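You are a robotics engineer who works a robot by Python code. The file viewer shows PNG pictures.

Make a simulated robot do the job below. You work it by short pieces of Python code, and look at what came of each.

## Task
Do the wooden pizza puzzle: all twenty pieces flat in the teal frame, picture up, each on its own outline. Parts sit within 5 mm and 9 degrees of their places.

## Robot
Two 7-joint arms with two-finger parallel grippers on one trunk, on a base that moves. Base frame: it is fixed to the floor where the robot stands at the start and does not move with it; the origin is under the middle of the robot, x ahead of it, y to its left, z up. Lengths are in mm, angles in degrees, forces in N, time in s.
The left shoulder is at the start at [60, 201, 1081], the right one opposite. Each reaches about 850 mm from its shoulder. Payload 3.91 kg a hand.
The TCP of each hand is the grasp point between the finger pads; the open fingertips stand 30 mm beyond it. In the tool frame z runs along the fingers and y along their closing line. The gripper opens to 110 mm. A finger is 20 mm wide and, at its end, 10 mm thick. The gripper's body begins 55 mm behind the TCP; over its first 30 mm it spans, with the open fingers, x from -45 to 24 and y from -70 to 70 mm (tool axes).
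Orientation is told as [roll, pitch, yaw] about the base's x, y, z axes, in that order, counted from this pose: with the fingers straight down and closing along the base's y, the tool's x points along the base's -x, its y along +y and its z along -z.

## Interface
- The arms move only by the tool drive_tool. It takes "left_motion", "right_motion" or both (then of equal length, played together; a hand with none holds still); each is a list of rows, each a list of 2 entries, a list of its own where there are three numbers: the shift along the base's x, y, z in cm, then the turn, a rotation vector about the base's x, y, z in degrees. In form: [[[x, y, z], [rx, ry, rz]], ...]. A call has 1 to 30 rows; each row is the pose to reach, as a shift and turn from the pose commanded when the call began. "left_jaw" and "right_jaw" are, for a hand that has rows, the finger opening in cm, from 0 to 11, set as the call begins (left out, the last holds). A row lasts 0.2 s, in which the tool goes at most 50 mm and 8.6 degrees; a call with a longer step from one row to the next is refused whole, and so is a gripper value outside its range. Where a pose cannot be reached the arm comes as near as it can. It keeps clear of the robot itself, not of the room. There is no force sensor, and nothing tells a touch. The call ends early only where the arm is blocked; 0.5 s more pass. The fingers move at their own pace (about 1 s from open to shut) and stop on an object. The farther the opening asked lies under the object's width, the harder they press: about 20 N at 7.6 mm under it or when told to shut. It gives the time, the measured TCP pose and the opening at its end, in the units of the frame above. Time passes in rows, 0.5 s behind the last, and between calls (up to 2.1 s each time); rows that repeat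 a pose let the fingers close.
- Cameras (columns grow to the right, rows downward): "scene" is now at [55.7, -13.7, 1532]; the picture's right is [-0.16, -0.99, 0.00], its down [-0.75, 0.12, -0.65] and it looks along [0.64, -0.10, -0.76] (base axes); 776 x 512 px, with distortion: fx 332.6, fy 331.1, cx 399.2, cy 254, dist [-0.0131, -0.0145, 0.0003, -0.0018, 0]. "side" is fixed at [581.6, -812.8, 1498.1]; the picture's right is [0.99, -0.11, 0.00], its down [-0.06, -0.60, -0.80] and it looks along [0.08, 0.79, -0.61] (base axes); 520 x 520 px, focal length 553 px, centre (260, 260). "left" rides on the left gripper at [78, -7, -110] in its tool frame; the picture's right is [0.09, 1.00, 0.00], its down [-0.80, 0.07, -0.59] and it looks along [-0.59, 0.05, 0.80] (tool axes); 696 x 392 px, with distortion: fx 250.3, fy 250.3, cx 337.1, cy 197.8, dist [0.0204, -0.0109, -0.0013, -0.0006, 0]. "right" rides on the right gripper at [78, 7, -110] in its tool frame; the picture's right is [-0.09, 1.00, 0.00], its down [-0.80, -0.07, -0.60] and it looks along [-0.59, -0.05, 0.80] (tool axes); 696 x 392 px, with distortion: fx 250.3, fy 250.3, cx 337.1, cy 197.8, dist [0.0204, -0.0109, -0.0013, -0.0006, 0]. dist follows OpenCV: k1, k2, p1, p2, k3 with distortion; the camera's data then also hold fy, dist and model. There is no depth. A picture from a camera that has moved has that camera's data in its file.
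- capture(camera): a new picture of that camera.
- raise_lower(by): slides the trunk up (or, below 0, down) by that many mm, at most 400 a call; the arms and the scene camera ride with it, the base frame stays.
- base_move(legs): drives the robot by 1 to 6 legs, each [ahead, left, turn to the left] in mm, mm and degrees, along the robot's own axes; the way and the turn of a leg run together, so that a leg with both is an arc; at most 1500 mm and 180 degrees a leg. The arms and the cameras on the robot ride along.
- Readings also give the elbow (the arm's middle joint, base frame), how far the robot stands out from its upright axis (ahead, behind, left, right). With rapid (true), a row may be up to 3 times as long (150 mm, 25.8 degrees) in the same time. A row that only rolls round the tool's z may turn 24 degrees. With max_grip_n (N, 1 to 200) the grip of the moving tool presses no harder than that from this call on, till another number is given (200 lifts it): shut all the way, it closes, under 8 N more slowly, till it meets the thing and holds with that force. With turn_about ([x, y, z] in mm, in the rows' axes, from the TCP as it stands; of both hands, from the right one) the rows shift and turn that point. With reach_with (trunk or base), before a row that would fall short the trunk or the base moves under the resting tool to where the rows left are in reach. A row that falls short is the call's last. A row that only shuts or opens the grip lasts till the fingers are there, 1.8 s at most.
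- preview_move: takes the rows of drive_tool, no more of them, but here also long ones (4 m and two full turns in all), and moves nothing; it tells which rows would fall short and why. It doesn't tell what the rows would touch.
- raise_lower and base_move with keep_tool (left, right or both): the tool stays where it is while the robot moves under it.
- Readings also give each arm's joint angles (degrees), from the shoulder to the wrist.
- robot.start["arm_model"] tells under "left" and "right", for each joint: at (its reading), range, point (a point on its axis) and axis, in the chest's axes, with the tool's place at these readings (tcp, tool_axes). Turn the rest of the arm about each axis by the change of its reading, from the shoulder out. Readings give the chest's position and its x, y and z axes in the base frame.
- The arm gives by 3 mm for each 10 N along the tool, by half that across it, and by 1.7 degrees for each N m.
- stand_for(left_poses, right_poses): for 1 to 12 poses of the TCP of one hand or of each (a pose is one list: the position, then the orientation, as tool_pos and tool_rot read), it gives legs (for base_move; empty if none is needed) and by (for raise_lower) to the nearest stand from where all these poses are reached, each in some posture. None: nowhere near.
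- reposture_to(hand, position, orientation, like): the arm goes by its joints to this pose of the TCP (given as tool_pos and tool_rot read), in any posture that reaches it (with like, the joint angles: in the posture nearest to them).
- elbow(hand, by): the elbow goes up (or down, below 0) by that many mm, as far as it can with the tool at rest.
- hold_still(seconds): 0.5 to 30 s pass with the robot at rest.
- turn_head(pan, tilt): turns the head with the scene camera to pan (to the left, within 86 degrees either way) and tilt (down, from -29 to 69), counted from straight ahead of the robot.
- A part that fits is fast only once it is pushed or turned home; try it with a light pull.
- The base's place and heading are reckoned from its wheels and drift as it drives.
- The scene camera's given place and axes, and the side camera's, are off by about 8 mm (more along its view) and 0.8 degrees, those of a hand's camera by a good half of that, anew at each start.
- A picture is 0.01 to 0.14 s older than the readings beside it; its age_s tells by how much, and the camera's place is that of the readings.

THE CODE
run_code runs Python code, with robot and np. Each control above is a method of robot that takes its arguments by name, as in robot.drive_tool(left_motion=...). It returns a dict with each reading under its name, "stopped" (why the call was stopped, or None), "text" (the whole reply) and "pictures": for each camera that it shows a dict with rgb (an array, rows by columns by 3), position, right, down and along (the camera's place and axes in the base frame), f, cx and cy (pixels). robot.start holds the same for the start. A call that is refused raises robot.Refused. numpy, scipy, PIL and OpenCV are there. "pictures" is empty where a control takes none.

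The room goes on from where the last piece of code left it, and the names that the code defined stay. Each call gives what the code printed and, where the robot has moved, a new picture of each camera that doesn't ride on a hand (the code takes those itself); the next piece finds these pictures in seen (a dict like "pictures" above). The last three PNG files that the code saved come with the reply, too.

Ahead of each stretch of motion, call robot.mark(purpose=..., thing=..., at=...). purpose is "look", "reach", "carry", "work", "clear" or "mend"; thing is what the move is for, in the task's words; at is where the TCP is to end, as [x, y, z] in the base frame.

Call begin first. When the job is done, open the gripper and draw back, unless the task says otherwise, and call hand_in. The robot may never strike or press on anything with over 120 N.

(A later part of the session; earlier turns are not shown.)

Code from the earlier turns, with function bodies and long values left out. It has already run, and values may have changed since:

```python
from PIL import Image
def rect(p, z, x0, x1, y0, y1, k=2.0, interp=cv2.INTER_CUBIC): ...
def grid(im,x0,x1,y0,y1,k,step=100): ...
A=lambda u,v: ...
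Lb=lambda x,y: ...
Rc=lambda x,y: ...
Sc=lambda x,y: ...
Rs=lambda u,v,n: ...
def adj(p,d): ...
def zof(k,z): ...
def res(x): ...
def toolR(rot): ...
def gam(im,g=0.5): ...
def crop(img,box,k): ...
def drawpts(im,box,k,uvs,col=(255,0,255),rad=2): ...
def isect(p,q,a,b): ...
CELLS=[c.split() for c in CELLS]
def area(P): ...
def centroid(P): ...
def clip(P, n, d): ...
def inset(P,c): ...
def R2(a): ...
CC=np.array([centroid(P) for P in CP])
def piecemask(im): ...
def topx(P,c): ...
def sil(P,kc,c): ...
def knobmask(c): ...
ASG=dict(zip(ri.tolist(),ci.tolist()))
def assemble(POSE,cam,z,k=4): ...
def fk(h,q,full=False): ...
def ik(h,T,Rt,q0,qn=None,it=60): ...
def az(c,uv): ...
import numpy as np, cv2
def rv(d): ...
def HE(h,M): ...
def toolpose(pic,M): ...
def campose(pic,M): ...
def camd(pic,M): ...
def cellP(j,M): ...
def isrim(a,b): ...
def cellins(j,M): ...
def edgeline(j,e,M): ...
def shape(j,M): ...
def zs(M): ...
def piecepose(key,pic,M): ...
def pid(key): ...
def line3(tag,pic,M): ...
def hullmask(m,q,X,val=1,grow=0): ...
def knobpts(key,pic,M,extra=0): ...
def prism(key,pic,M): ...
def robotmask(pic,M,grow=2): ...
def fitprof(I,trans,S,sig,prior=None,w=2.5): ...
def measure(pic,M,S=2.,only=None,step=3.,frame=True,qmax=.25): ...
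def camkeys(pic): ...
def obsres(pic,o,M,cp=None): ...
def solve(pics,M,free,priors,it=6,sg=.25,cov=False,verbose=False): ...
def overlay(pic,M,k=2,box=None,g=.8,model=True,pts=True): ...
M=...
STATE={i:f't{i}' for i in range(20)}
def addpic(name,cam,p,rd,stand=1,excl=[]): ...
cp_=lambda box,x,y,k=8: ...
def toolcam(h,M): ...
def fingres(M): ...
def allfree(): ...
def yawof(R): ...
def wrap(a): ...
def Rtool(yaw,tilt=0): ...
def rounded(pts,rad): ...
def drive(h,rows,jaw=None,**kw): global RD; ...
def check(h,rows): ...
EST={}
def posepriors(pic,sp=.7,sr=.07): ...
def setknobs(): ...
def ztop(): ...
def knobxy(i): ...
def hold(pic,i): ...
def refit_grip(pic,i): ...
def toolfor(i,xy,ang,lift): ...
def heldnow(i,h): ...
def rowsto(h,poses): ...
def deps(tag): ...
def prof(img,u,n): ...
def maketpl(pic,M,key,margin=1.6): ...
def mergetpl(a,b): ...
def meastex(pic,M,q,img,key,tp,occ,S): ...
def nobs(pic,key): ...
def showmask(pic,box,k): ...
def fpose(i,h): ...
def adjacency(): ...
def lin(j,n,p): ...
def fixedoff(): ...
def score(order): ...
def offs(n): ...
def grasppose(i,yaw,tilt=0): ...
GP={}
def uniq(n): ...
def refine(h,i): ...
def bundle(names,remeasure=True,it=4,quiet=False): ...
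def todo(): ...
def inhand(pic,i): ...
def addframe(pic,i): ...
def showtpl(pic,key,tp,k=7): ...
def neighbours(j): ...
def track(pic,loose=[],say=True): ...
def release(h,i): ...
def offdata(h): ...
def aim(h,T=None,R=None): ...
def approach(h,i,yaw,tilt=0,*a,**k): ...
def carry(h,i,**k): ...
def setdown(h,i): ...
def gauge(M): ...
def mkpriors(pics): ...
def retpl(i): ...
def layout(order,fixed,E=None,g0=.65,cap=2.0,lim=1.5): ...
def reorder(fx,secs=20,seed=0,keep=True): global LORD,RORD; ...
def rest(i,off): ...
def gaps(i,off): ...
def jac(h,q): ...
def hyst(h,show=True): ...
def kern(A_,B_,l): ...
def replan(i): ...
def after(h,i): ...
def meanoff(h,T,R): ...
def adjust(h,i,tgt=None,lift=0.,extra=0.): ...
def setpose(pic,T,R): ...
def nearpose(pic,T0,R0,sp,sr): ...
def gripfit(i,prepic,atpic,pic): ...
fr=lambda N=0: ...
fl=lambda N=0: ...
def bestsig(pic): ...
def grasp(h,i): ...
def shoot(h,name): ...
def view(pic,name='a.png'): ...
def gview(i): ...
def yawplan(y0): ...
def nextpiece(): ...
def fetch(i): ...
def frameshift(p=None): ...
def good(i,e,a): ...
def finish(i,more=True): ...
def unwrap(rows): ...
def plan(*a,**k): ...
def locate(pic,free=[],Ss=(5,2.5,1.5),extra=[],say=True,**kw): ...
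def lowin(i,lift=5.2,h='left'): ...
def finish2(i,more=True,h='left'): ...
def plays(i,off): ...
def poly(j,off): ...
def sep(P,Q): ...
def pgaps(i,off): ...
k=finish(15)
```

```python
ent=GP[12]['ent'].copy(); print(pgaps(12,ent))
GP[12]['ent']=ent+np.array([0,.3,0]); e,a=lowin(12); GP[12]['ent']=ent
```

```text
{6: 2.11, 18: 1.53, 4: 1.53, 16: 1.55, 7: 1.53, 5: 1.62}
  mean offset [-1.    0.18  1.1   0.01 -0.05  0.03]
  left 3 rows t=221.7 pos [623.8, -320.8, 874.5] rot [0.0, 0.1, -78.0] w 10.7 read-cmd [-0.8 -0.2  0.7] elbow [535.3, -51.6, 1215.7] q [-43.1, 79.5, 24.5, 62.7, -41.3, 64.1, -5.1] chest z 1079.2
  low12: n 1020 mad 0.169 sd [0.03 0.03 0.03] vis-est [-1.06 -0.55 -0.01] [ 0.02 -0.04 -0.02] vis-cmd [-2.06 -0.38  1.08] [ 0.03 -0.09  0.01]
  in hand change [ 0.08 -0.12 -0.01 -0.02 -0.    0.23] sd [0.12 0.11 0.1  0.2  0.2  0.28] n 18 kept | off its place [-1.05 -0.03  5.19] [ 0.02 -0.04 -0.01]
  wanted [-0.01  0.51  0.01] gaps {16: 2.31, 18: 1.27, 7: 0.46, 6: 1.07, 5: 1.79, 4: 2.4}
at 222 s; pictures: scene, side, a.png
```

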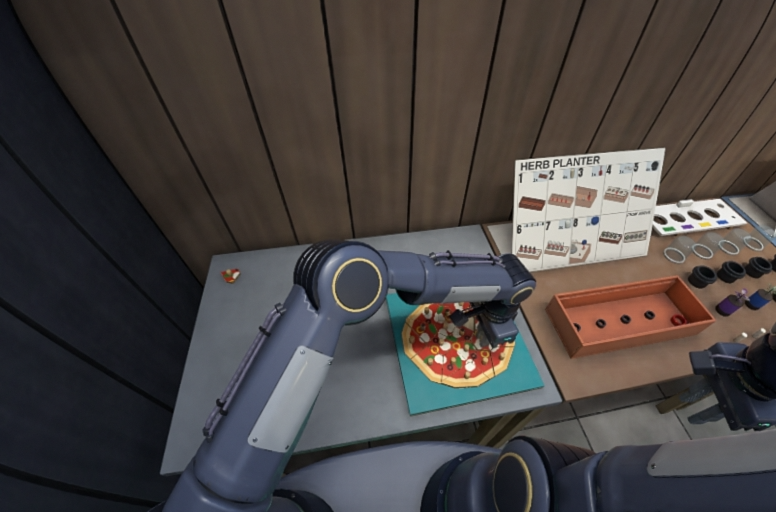

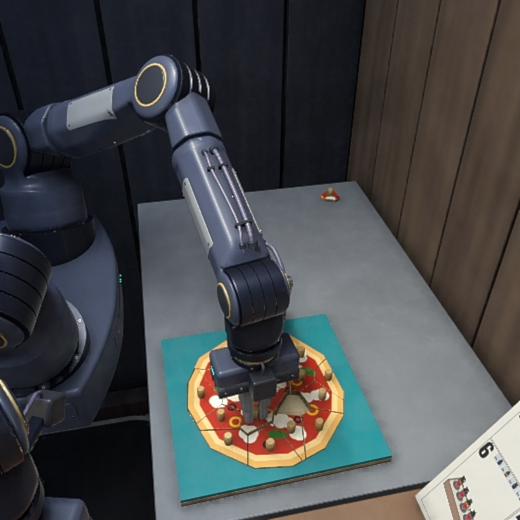

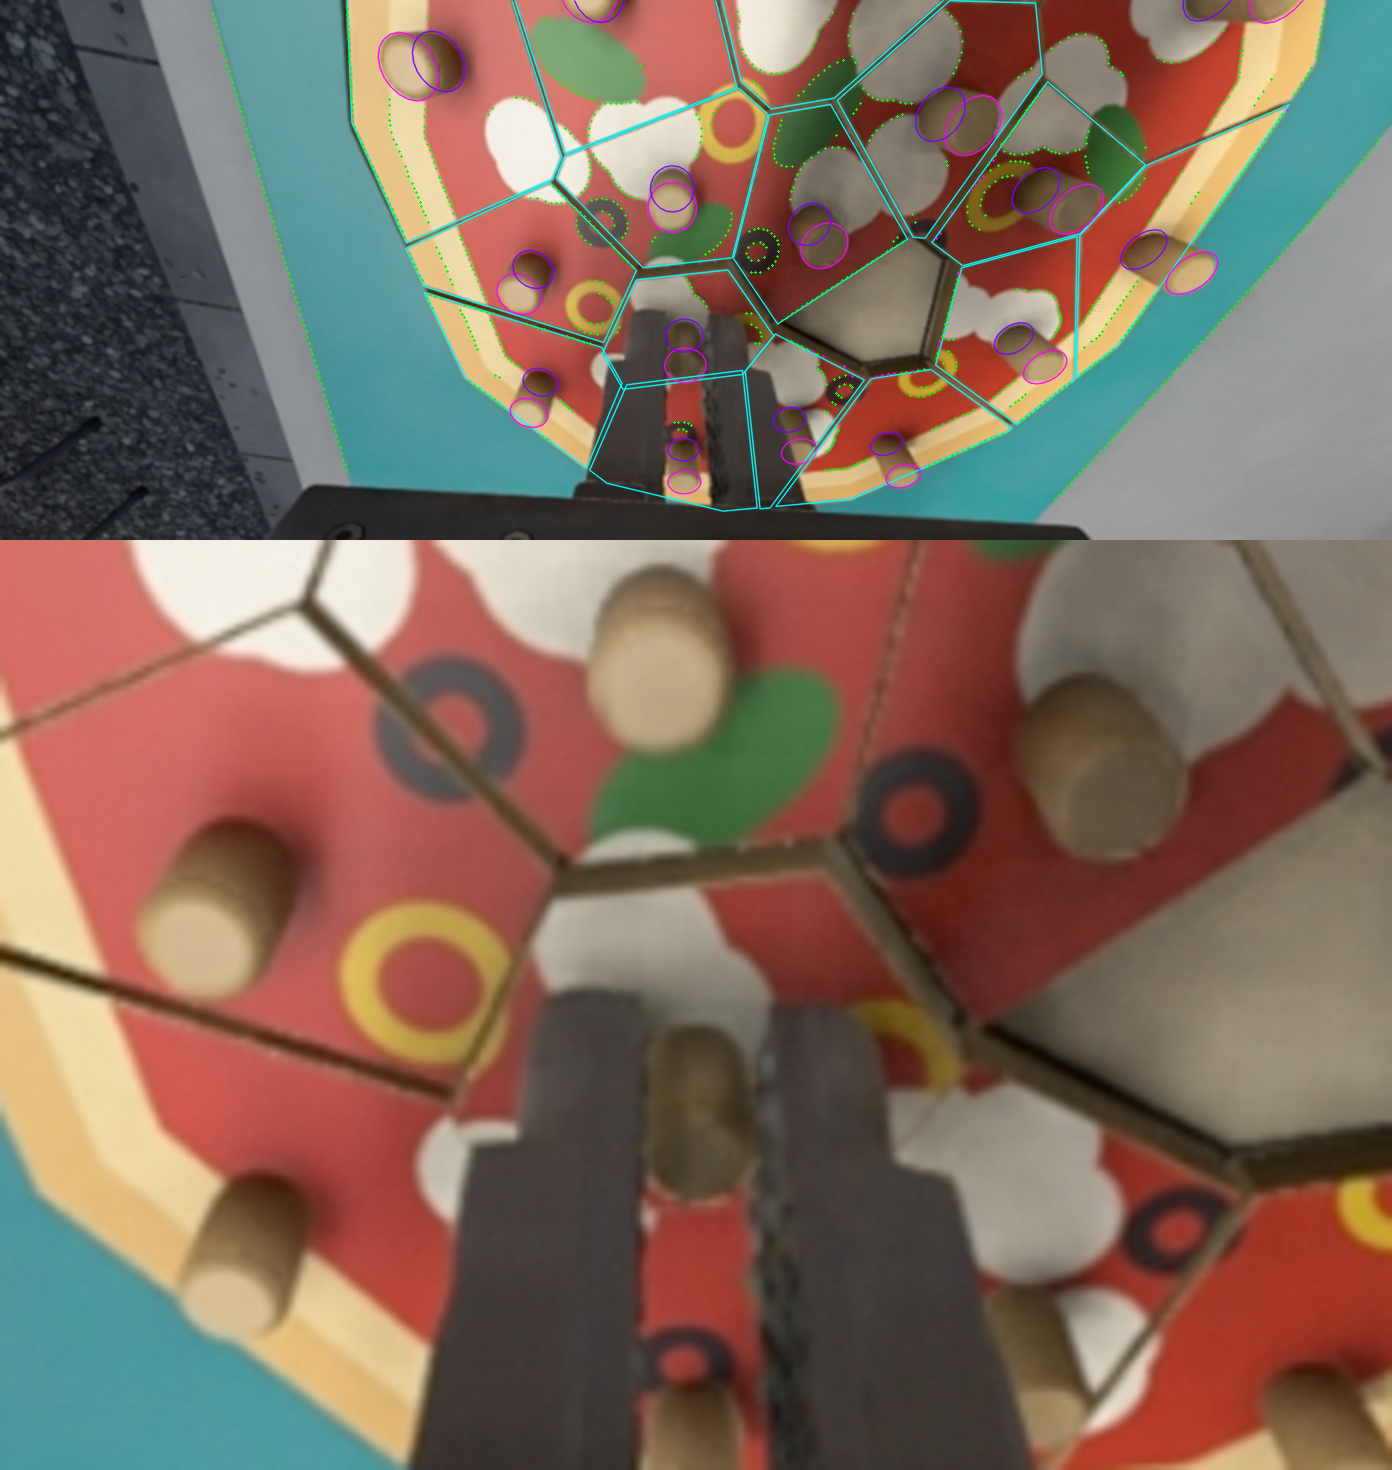

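```python
k=finish2(12); print(k, M[STATE[8]])
```

```text
mean offset [-1.16  0.09  1.1   0.01 -0.05  0.03]
  left 2 rows t=222.4 pos [622.5, -321.6, 870.4] rot [0.0, 0.1, -78.0] w 10.7 read-cmd [-2.3 -0.8  1.9] elbow [538.5, -51.6, 1213.4] q [-43.0, 80.0, 24.3, 62.6, -41.5, 63.6, -5.1] chest z 1079.2
  set12: n 1088 mad 0.180 sd [0.03 0.03 0.03] vis-est [-0.31 -0.15  0.3 ] [-0.02 -0.03 -0.01] vis-cmd [-1.47 -0.06  1.39] [-0.01 -0.08  0.02]
  in hand change [ 0.08 -0.13 -0.   -0.01 -0.    0.23] sd [0.12 0.11 0.1  0.2  0.2  0.28] n 18 kept | off its place [-0.29  0.04  0.2 ] [-0.02 -0.03  0.  ]
  wanted [-0.    0.21  0.01]
  now [-0.28  0.04  0.19] [-0.02 -0.02  0.01] gaps {16: 1.78, 18: 1.5, 7: 1.17, 6: 1.74, 5: 1.5, 4: 1.66} rest (0.03, []) planned (0.03, [])
  left 1 rows t=223.2 pos [622.6, -321.4, 870.5] rot [0.0, 0.1, -78.0] w 23.6 read-cmd [-2.2 -0.6  2. ] elbow [538.5, -51.6, 1213.4] q [-43.0, 80.0, 24.3, 62.5, -41.4, 63.7, -5.2] chest z 1079.2
  rel12: n 1095 mad 0.176 sd [0.03 0.03 0.03] vis-est [-0.03  0.09  0.17] [0.05 0.03 0.  ] vis-cmd [-1.48  0.03  1.55] [ 0.03 -0.05  0.03]
  released: off [-0.36  0.19  0.01] shift [-0.08  0.15  0.  ] sd [0.11 0.11 0.28] n 21
   placed 0 cell 6 moved [ 0.14 -0.07  0.17] sd [0.18 0.16 0.35] n 66 now [-0.52 -0.58  0.16]
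   placed 18 cell 5 moved [0.16 0.02 0.04] sd [0.14 0.1  0.36] n 46 now [-0.15 -0.44 -0.09]
  plan [(8, -55, np.float64(132.8), 78)]
  left 19 rows t=228.0 pos [865.6, 298.1, 886.2] rot [0.0, 0.0, -55.2] w 23.6 read-cmd [-3.1 -0.4 -0.4] elbow [562.6, 271.7, 1173.4] q [16.4, 67.2, 18.0, 38.8, -37.7, 74.8, -59.9] chest z 1079.9
  pre8: n 70 mad 0.246 sd [0.34 0.33 0.42] vis-est [-1.16 -1.14 -1.11] [-0.03  0.04 -0.09] vis-cmd [-2.59 -1.    0.11] [-0.06 -0.02 -0.07]
  piece 8 moved in model [-0.03 -0.01 -0.04] n 64 mad 0.25
8 [ 867.26377867  298.98926226 -132.84332909]
at 228 s; pictures: scene, side, a.png, c.png
```

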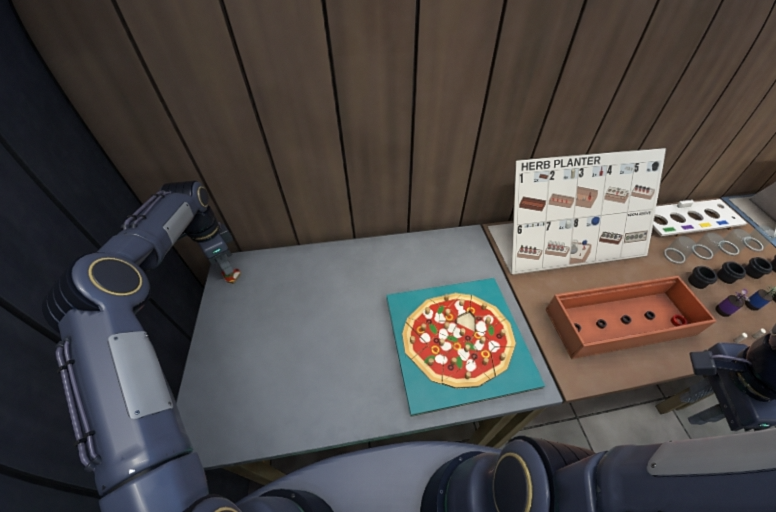

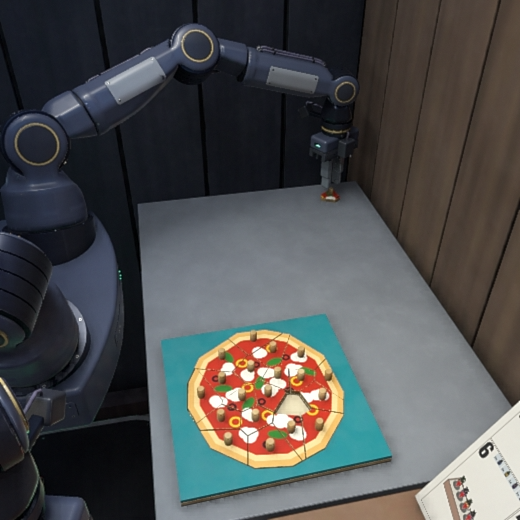

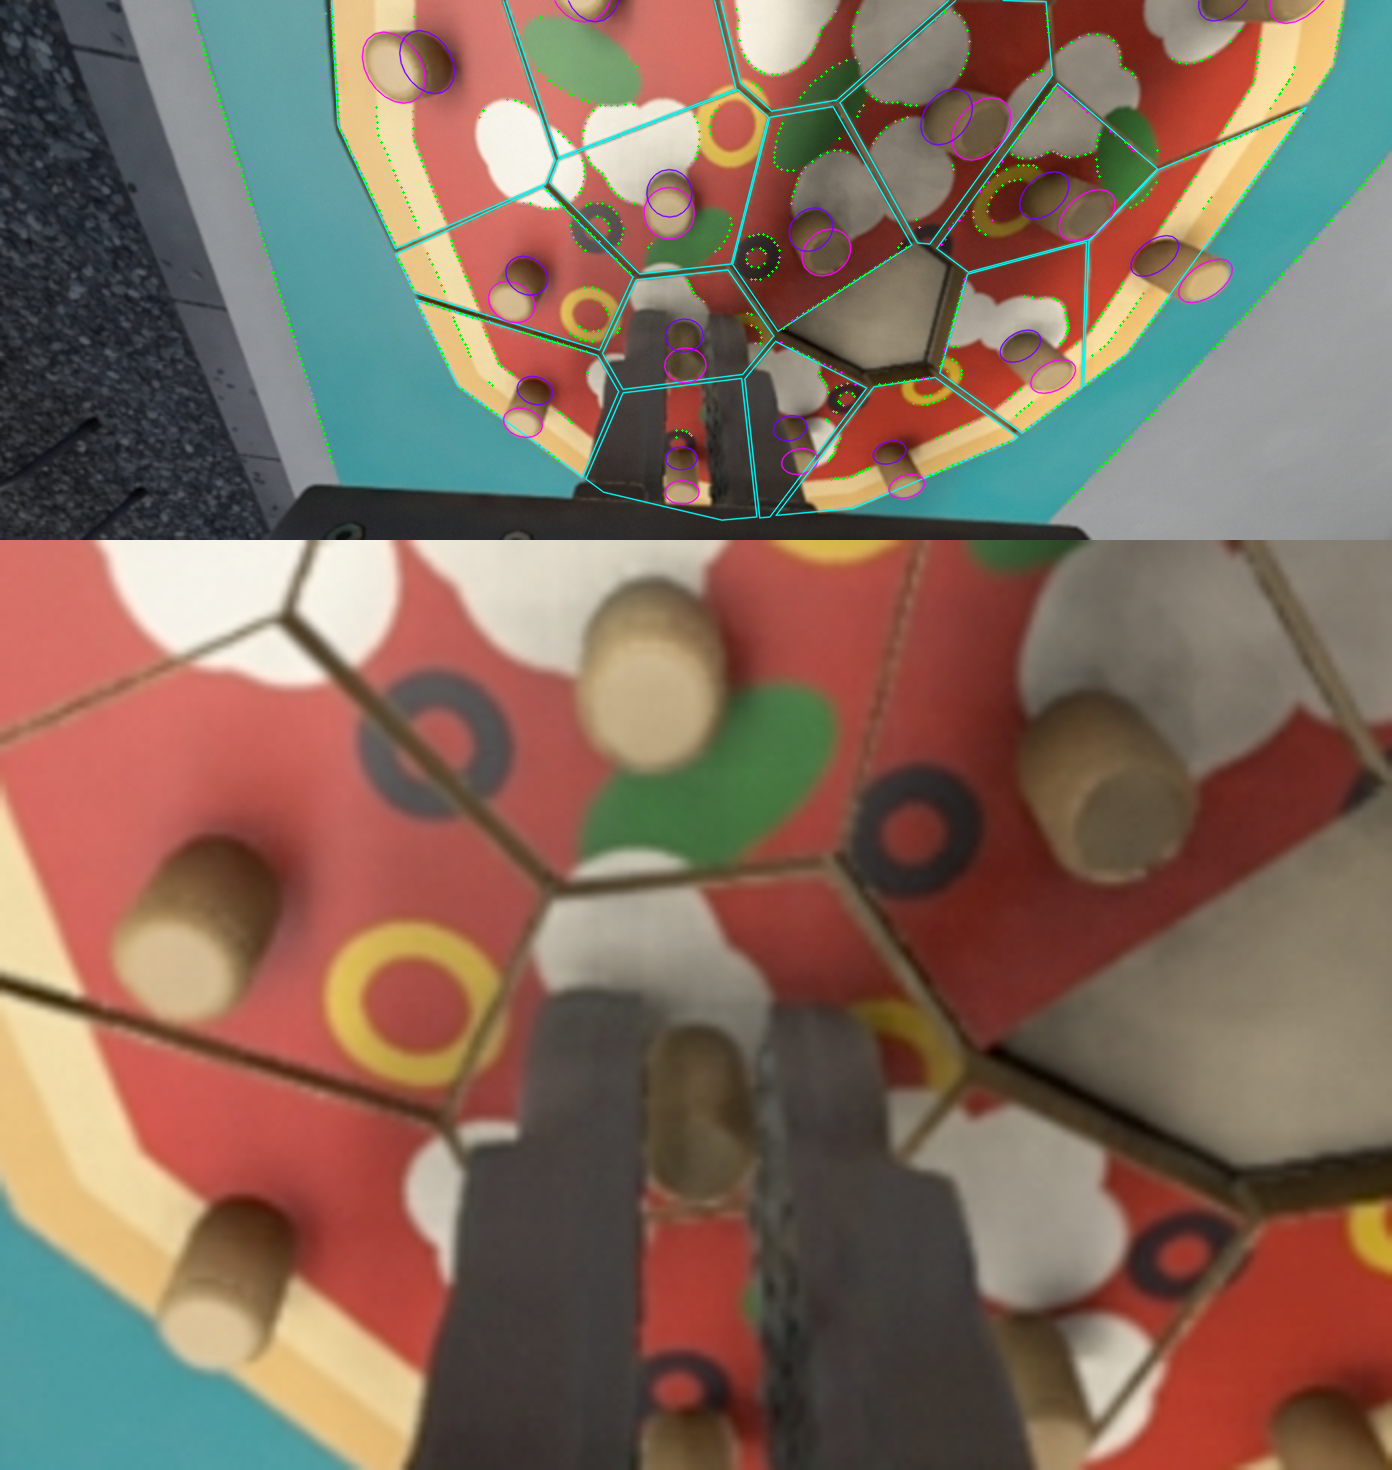

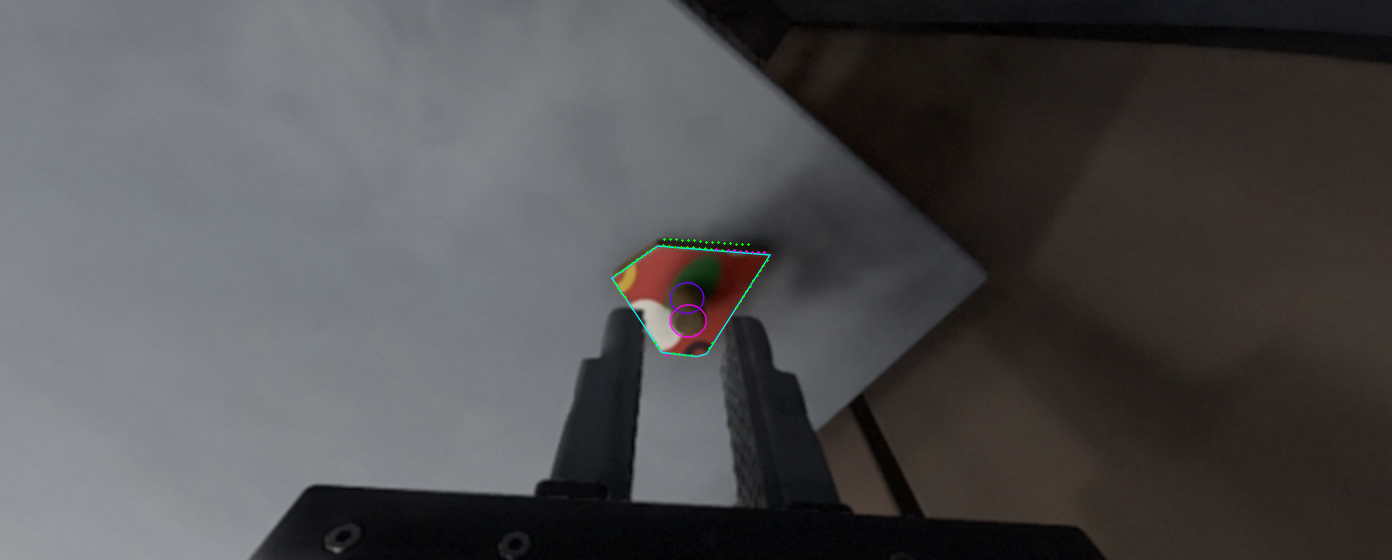

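```python
pic=fetch(8)
```

```text
left 3 rows t=229.1 pos [868.4, 299.6, 859.7] rot [0.0, 0.0, -55.2] w 23.6 read-cmd [-0.4  1.   0. ] elbow [569.0, 272.2, 1153.5] q [16.9, 70.0, 17.5, 37.6, -37.9, 72.9, -60.3] chest z 1079.9
  at8: n 51 mad 0.555 sd [0.22 0.28 0.46] vis-est [ 0.78  0.19 -0.59] [-0.    0.03 -0.09] vis-cmd [-0.74  0.24  0.54] [-0.05 -0.01 -0.08]
  knob in tool [ 0.29 -0.72 22.41] n 51 good 32
  left 1 rows t=229.8 pos [868.4, 299.7, 860.1] rot [0.0, 0.0, -55.2] w 10.7 read-cmd [-0.4  1.1  0.4] elbow [569.0, 272.2, 1153.5] q [16.9, 70.0, 17.4, 37.5, -37.9, 73.0, -60.3] chest z 1079.9
  table pose change [0.03 0.02 0.04] sd [0.17 0.17 0.14] z [819.51   7.78   9.15  14.84] ins [0.58 1.04] he [-0.56 -2.51  6.44 -0.15 -0.1   0.22]
  grip8: n 93 mad 0.109 sd [0.36 0.32 0.35] vis-est [ 0.15  0.14 -0.1 ] [0.01 0.02 0.  ] vis-cmd [-0.59  0.38  0.45] [-0.04  0.01 -0.08]
  held [ 0.5   0.07 32.82 -0.02 -0.01 -0.  ] change [-0.1   0.62  0.02 -0.02 -0.01 -0.  ] sd [0.17 0.12 0.36 0.22 0.21 0.3 ] n 93 tpl 41 knob in tool [ 0.23 -0.11 32.82]
  entry [ 0.21  0.2  -0.  ] final [ 0.21  0.2  -0.  ] play 1.7
  left 21 rows t=235.1 pos [682.4, -299.9, 880.1] rot [0.0, 0.0, 77.5] w 10.7 read-cmd [-0.5  0.3  0.6] elbow [505.7, -83.4, 1229.0] q [-52.0, 78.9, -5.3, 54.6, -8.5, 62.2, 127.6] chest z 1080.2
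  hov8: n 1118 mad 0.175 sd [0.03 0.03 0.03] vis-est [-0.31  0.68 -0.97] [ 0.09  0.02 -0.16] vis-cmd [-1.48  1.02  0.1 ] [ 0.09  0.11 -0.15]
  in hand change [-0.07  0.01  0.   -0.01  0.    0.33] sd [0.11 0.08 0.1  0.2  0.2  0.41] n 20 kept | off its place [-0.11  0.93 10.33] [ 0.09  0.02 -0.16]
  grip8: n 93 mad 0.109 sd [0.36 0.32 0.35] vis-est [ 0.15  0.14 -0.09] [0.01 0.02 0.  ] vis-cmd [-0.59  0.38  0.45] [-0.04  0.01 -0.08]
  held [ 0.49  0.07 32.82 -0.02 -0.01 -0.  ] change [-0.1   0.62  0.02 -0.02 -0.01 -0.  ] sd [0.17 0.12 0.36 0.22 0.21 0.3 ] n 93 tpl 41 knob in tool [ 0.22 -0.11 32.82]
  hov8: n 1118 mad 0.175 sd [0.03 0.03 0.03] vis-est [-0.31  0.67 -0.96] [ 0.09  0.02 -0.16] vis-cmd [-1.48  1.01  0.11] [ 0.09  0.11 -0.15]
  in hand change [-0.07  0.01  0.   -0.01  0.    0.33] sd [0.11 0.08 0.1  0.2  0.2  0.41] n 20 kept | off its place [-0.11  0.93 10.33] [ 0.09  0.02 -0.16]
  entry [ 0.31  0.2  -0.  ] final [ 0.31  0.2  -0.  ] play 1.69
at 235 s; pictures: scene, side, a.png, b.png
```

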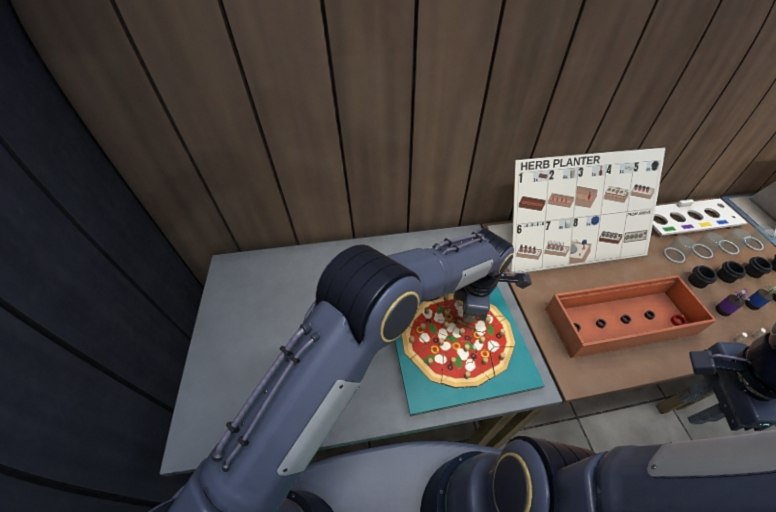

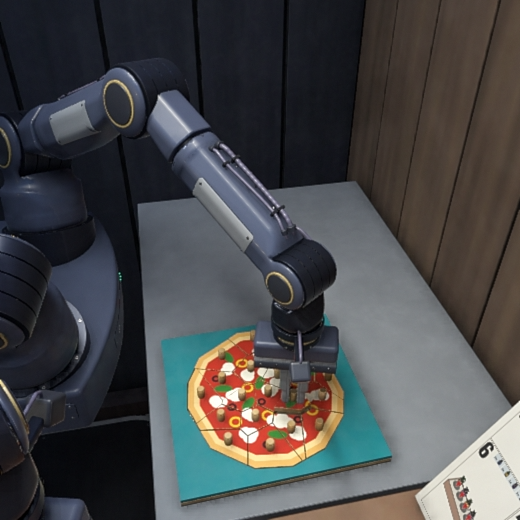

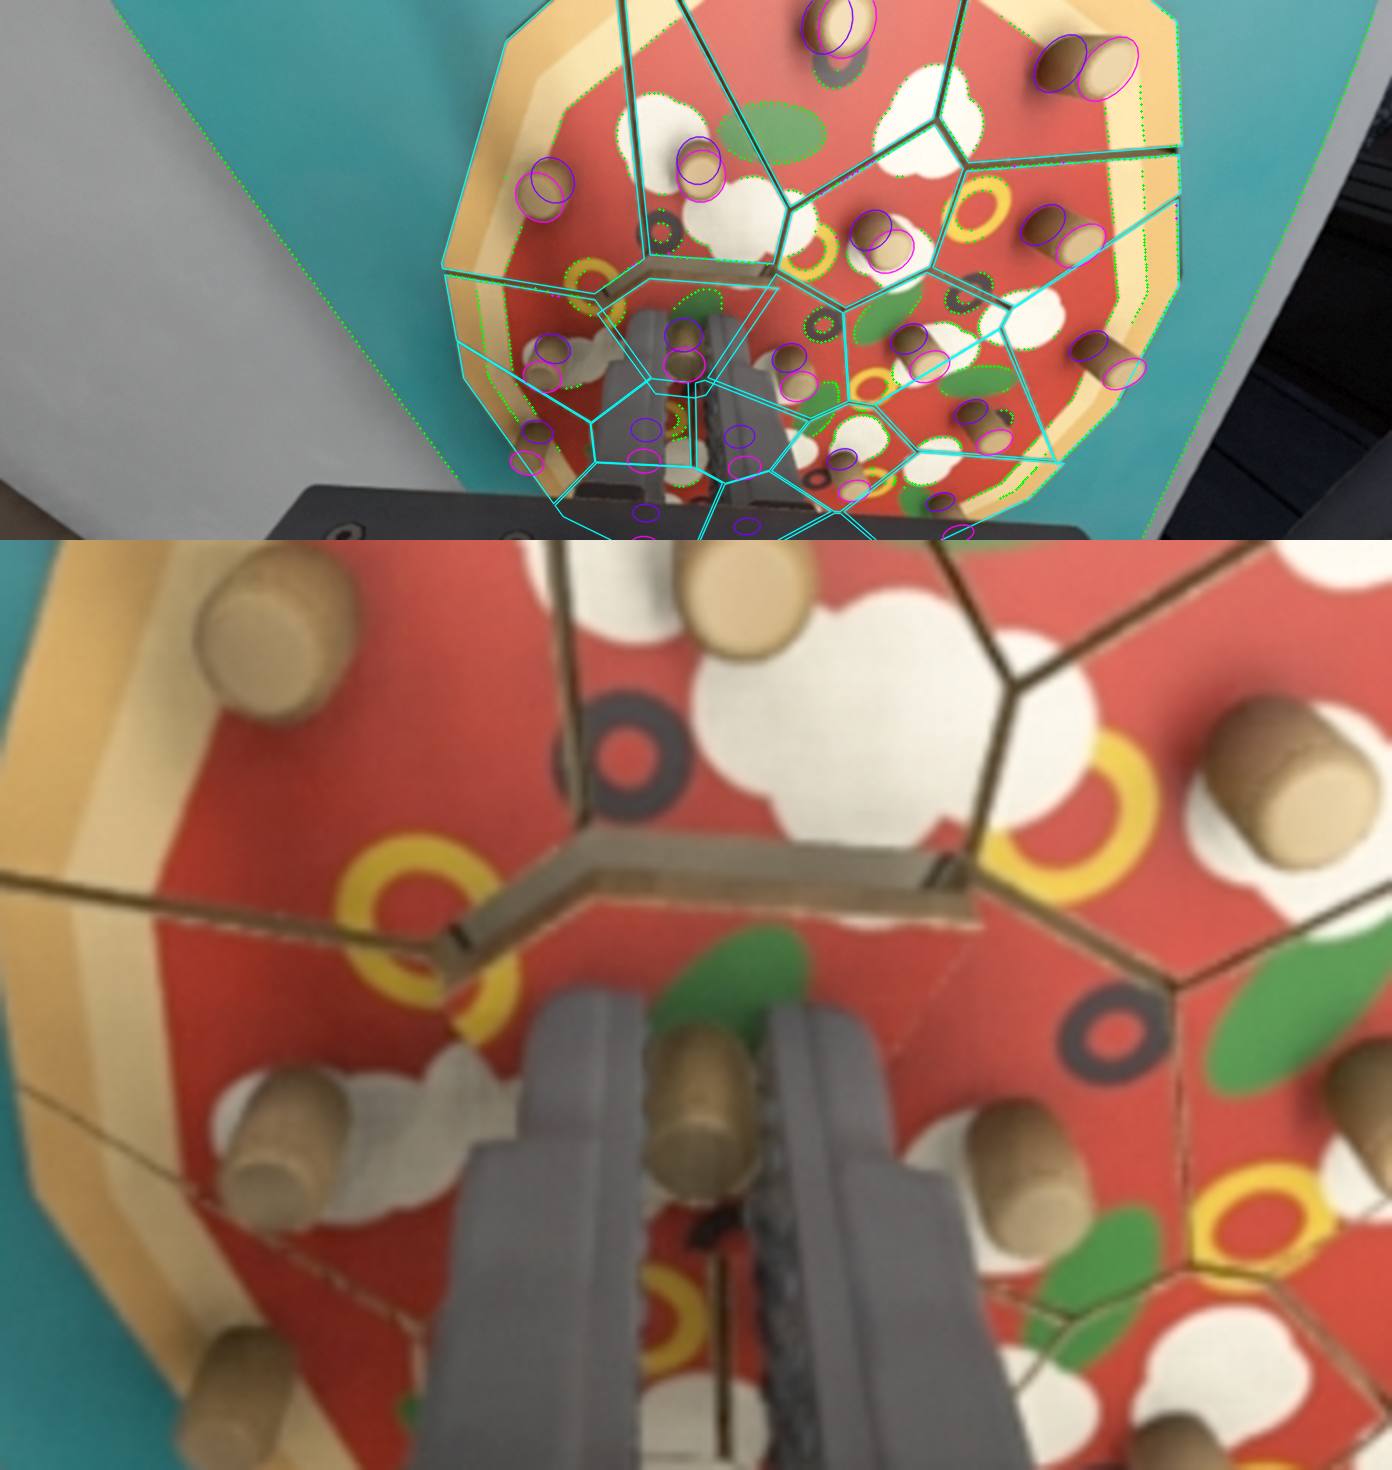

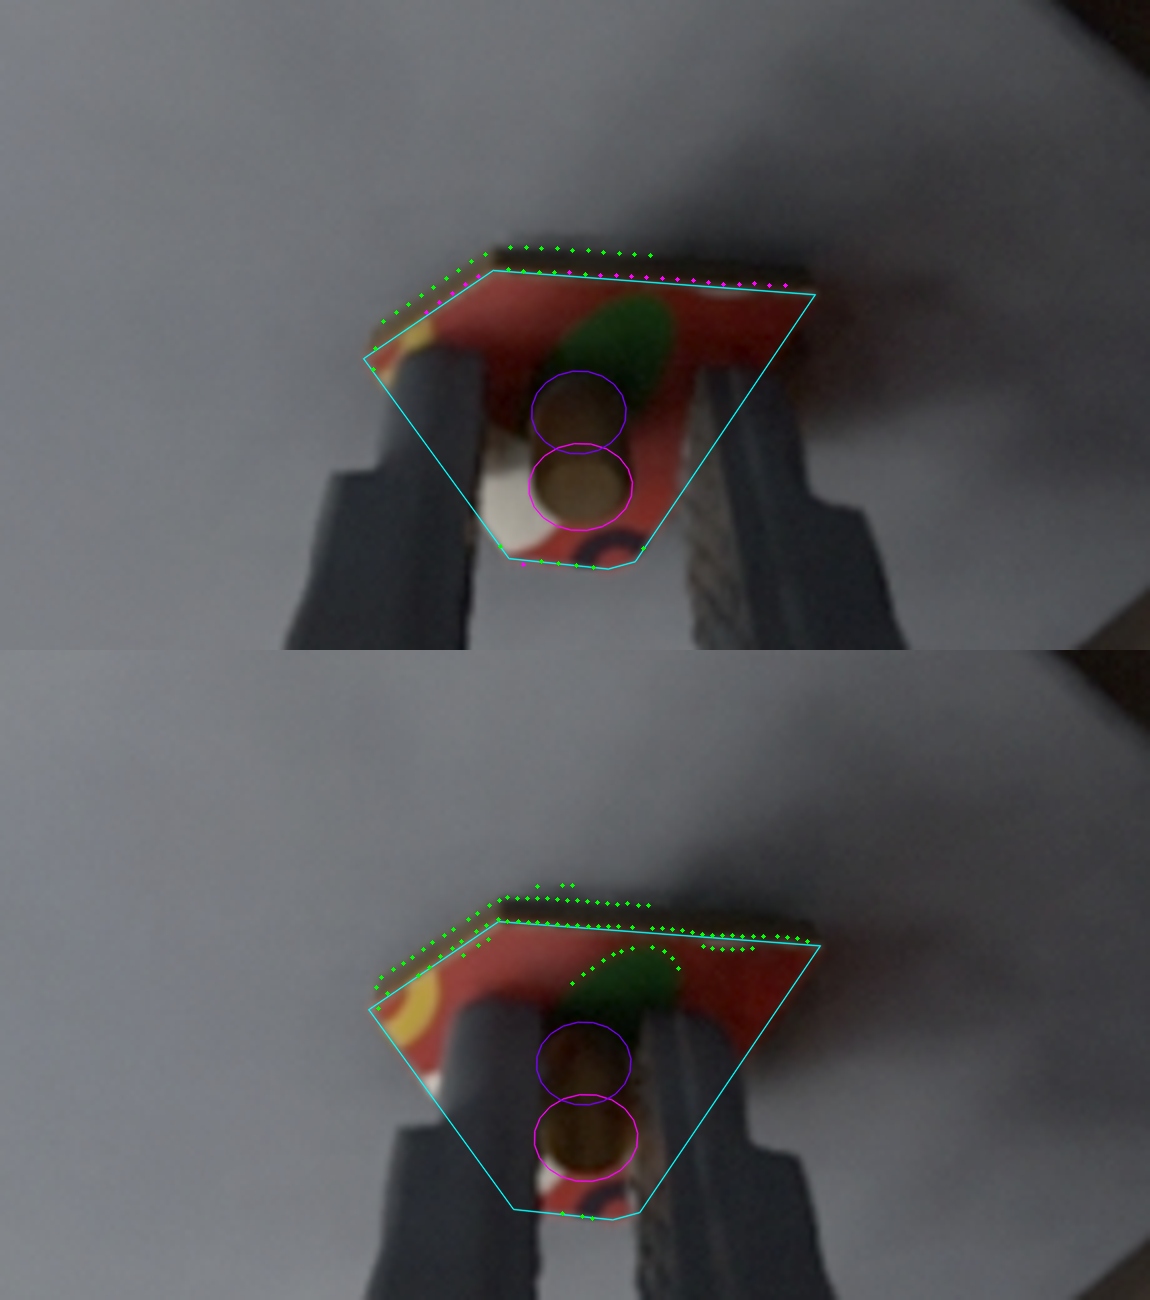

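```python
print(pgaps(8,GP[8]['ent']))
GP[8]['ent']=np.array([.35,0.,0.]); GP[8]['fin']=np.array([.35,0.,0.]); finish(8,more=False); print(STATE[8])
```

```text
{13: 1.75, 15: 1.97, 2: 1.83, 4: 2.49, 3: 1.75, 17: 2.04, 16: 1.76}
  mean offset [-1.18  0.36  1.06  0.07 -0.05  0.01]
  left 5 rows t=236.4 pos [681.5, -299.0, 869.7] rot [0.0, 0.0, 77.5] w 10.7 read-cmd [-1.6  1.4  1.6] elbow [502.6, -89.2, 1226.1] q [-51.9, 79.9, -5.3, 54.6, -8.5, 61.3, 127.6] chest z 1080.2
  set8: n 1069 mad 0.175 sd [0.03 0.03 0.03] vis-est [-0.83  0.41  0.74] [ 0.07  0.04 -0.14] vis-cmd [-2.    0.76  1.8 ] [ 0.13 -0.01 -0.13]
  in hand change [-0.04  0.03  0.   -0.01  0.    0.32] sd [0.1  0.08 0.1  0.2  0.2  0.41] n 19 kept | off its place [-0.5   0.45  0.64] [ 0.07  0.04 -0.14]
  wanted [0.35 0.   0.  ] gaps {13: 1.64, 15: 1.51, 16: 0.92, 4: 2.47, 3: 2.24, 2: 2.38}
   placed 15 cell 16 moved [ 0.06 -0.1  -0.31] sd [0.09 0.1  0.26] n 43 now [-0.01  0.68 -0.45]
  now [-0.47  0.43  0.65] [ 0.06  0.06 -0.15] gaps {13: 1.55, 15: 1.54, 16: 0.75, 4: 2.45, 3: 2.2, 2: 2.43} rest (0, []) planned (0, [])
  left 1 rows t=237.2 pos [681.7, -299.4, 869.9] rot [0.0, -0.1, 77.5] w 23.7 read-cmd [-1.4  1.   1.8] elbow [504.3, -86.1, 1225.4] q [-51.9, 80.0, -5.3, 54.3, -8.5, 61.5, 127.6] chest z 1080.2
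  rel8: n 1086 mad 0.165 sd [0.03 0.03 0.03] vis-est [ 0.18 -0.46  0.16] [ 0.05  0.07 -0.01] vis-cmd [-1.78  0.28  1.97] [ 0.17  0.07 -0.14]
  released: off [-0.26  0.29 -0.24] shift [ 0.21 -0.14 -0.09] sd [0.1  0.08 0.24] n 44
f8
at 237 s; pictures: scene, side, a.png
```

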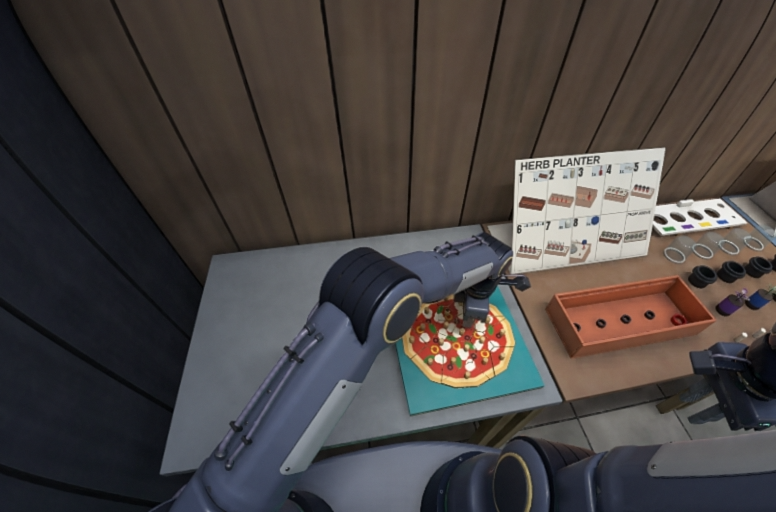

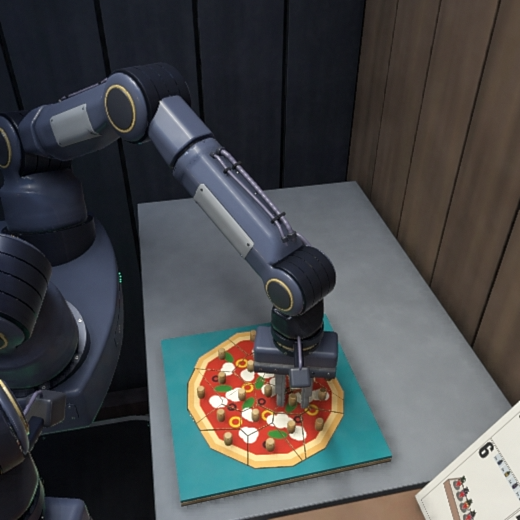

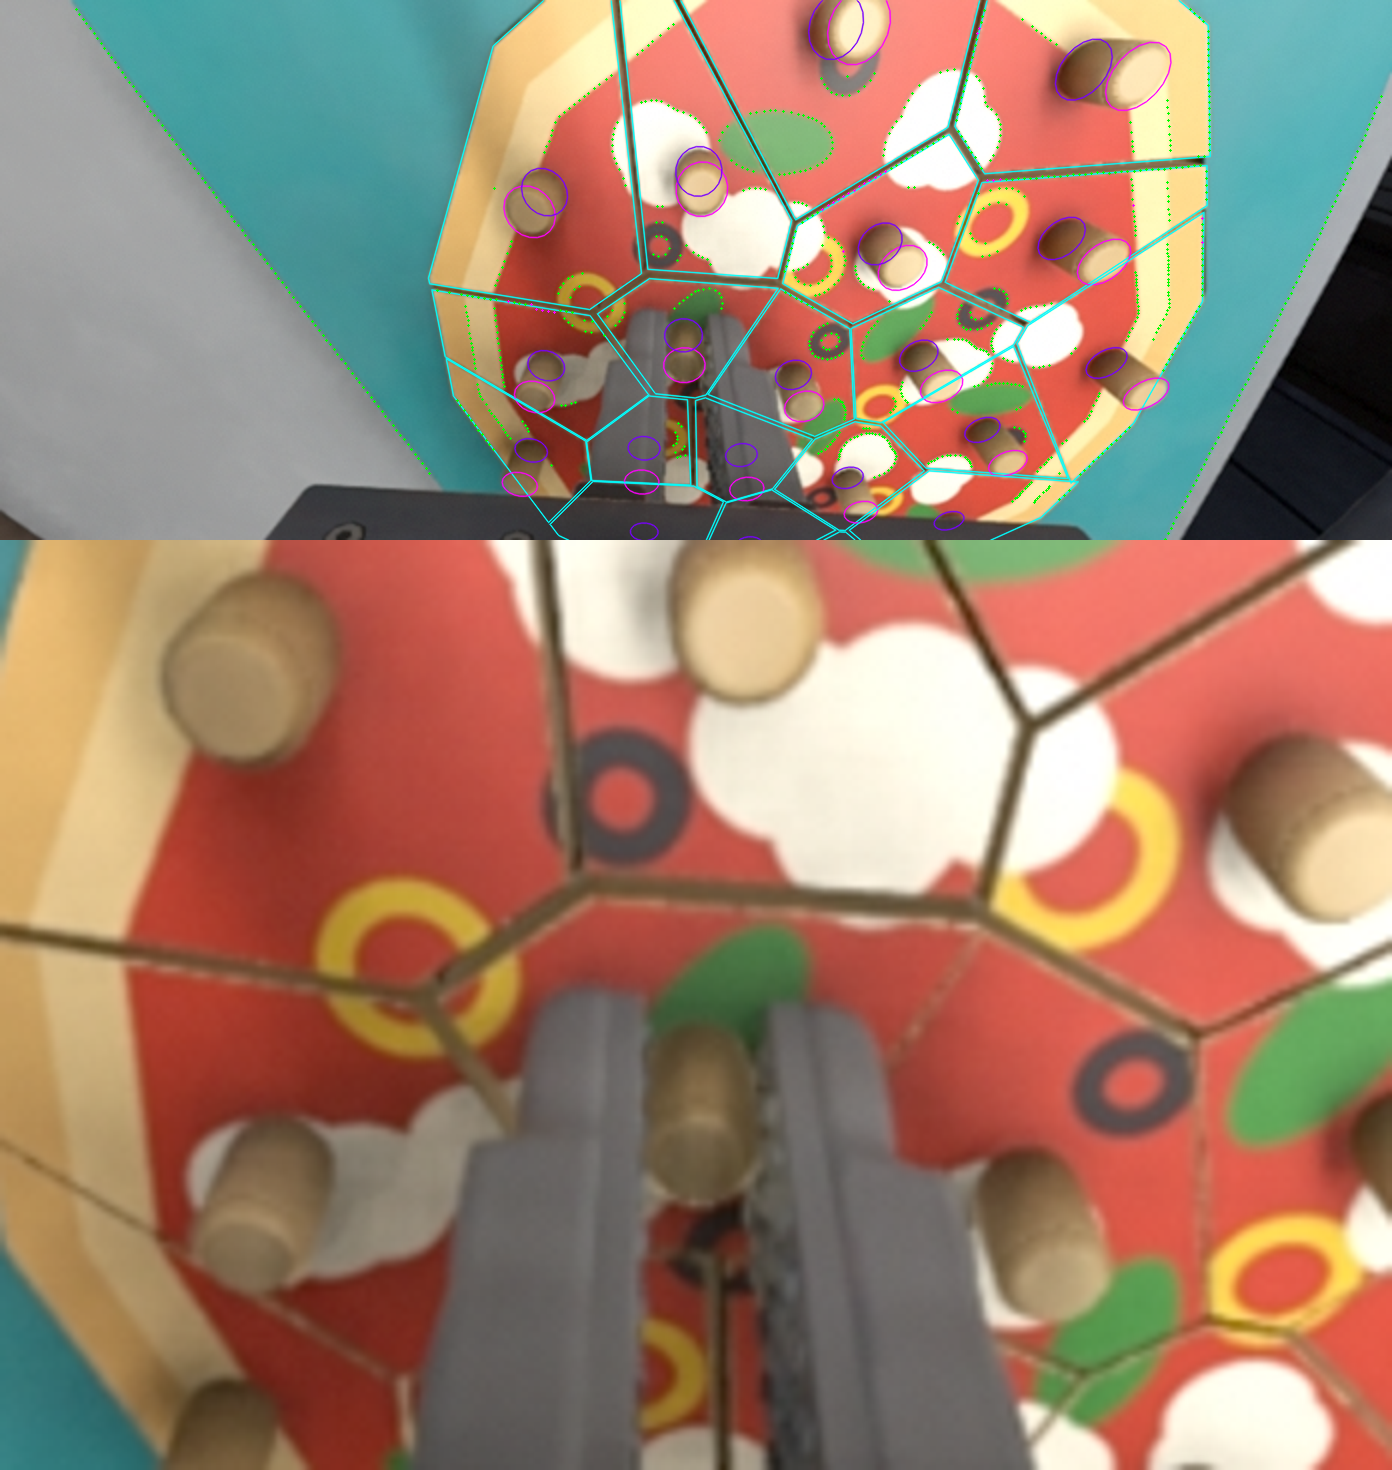

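```python
h='left'; aim(h); T0,R0=EST[h]; T1=np.array([560.,-20.,1040.]); R1=Rtool(10)
rows=plan(T0,R0,[T0+[0,0,70],T1],R1,dyaw=10-yawof(R0),rad=[(35,60)],turn=(35,6),v0=9,v1=8); check(h,rows)
for r in rows[:4]: print(r)
assert all(abs(r[0][0])<.1 and abs(r[0][1])<.1 for r in rows if r[0][2]<2.5)
robot.mark(purpose='clear',thing='the finished pizza puzzle',at=T1.tolist())
drive(h,rows); pic=shoot(h,uniq('end')); locate(pic); track(pic)
fx=fixedoff(); print(len(fx)); print({j:v.round(1).tolist() for j,v in sorted(fx.items())})
print('max mm',max(np.linalg.norm(v[:2]) for v in fx.values()),'max deg',max(abs(v[2]) for v in fx.values()))
Image.fromarray(overlay(pic,M,2)).save('a.png')
```

```text
[[0.0, 0.0, 1.6806], [0.0, 0.0, 0.0]]
[[-0.0847, 0.1949, 4.7797], [0.001, 0.001, -2.023]]
[[-1.2252, 2.8171, 7.7658], [0.004, 0.004, -9.483]]
[[-2.7066, 6.2233, 9.239], [0.008, 0.006, -17.526]]
  left 12 rows t=240.2 pos [560.6, -20.3, 1040.6] rot [0.0, 0.2, 10.1] w 23.7 read-cmd [-0.7  0.1  1.8] elbow [372.8, 176.7, 1401.3] q [-31.3, 20.5, 7.9, 114.2, -20.9, 60.4, 56.7] chest z 1081.1
  end: n 931 mad 0.179 sd [0.22 0.12 0.25] vis-est [0.78 0.   0.19] [0.01 0.29 0.06] vis-cmd [-0.5   0.41  1.36] [-0.    0.2   0.06]
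20
{0: [0.7, -0.1, 0.0], 1: [0.6, 0.0, -0.2], 2: [0.9, 0.7, -0.1], 3: [1.1, -0.2, 0.0], 4: [0.1, -1.2, 0.2], 5: [-0.1, -0.4, -0.1], 6: [-0.7, -0.5, -0.0], 7: [-0.2, 0.4, 0.0], 8: [1.1, 1.0, -1.0], 9: [1.1, 0.4, -0.5], 10: [-0.2, 0.9, -0.5], 11: [0.2, 1.1, -0.0], 12: [0.9, 0.3, -0.1], 13: [1.7, 0.5, 0.2], 14: [-0.2, 0.3, -0.3], 15: [0.3, 1.0, -0.3], 16: [0.1, 0.7, -0.5], 17: [-0.3, 0.1, -0.1], 18: [0.7, 0.8, -0.2], 19: [0.5, 1.1, -0.2]}
max mm 1.7636974017644267 max deg 0.9781292547343745
at 240 s; pictures: scene, side, a.png
```

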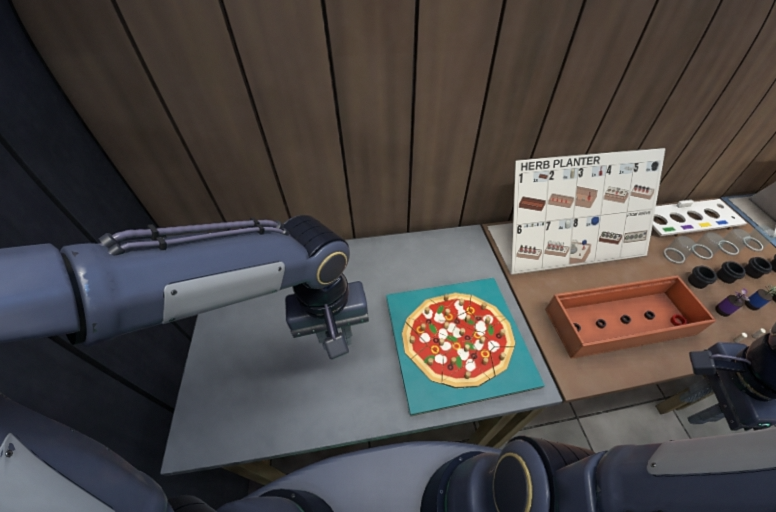

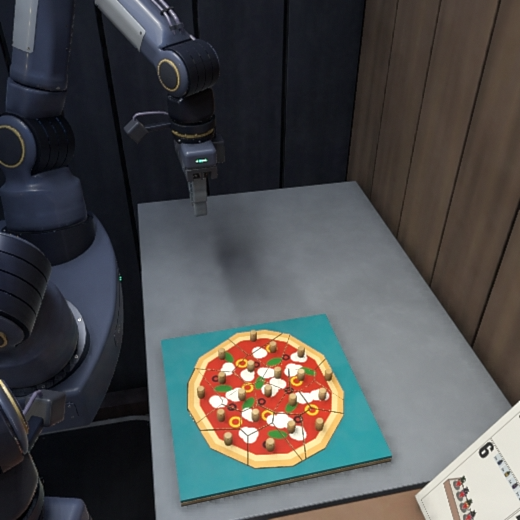

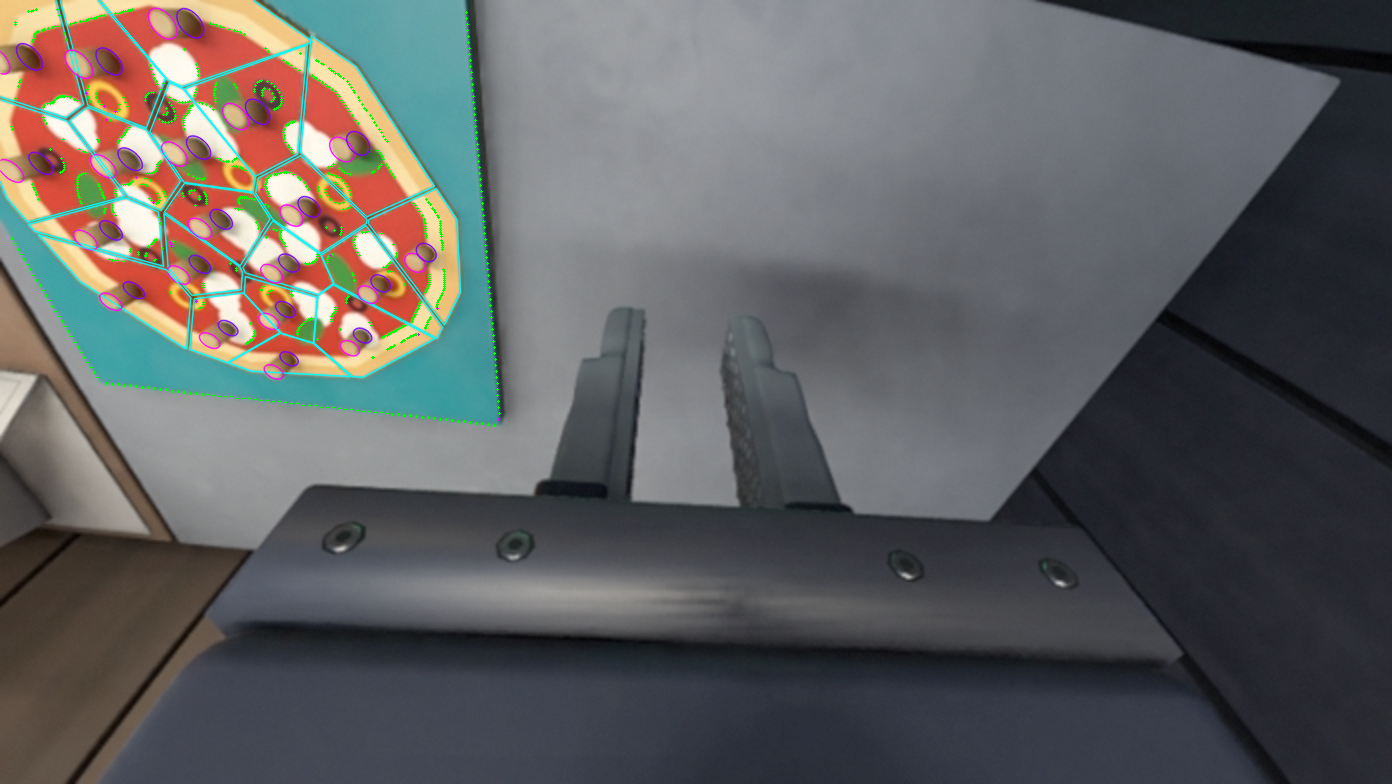

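```python
im=Image.fromarray(seen['side']['rgb'][305:515,150:400]).resize((1250,1050),Image.BICUBIC); im.save('a.png')
im=Image.fromarray(seen['scene']['rgb'][270:420,380:550]).resize((1190,1050),Image.BICUBIC); im.save('b.png')
p=robot.capture(camera='left')['pictures']['left']['rgb']; Image.fromarray(p[:220,:260]).resize((1300,1100),Image.BICUBIC).save('c.png')
print(frameshift())
```

```text
{'F0a': 0.01, 'F0b': 0.03, 'F1a': -0.03, 'F1b': -0.02, 'F2a': -0.02, 'F2b': 0.01, 'F3a': -0.05, 'F3b': 0.03}
at 240 s; pictures: a.png, b.png, c.png
```

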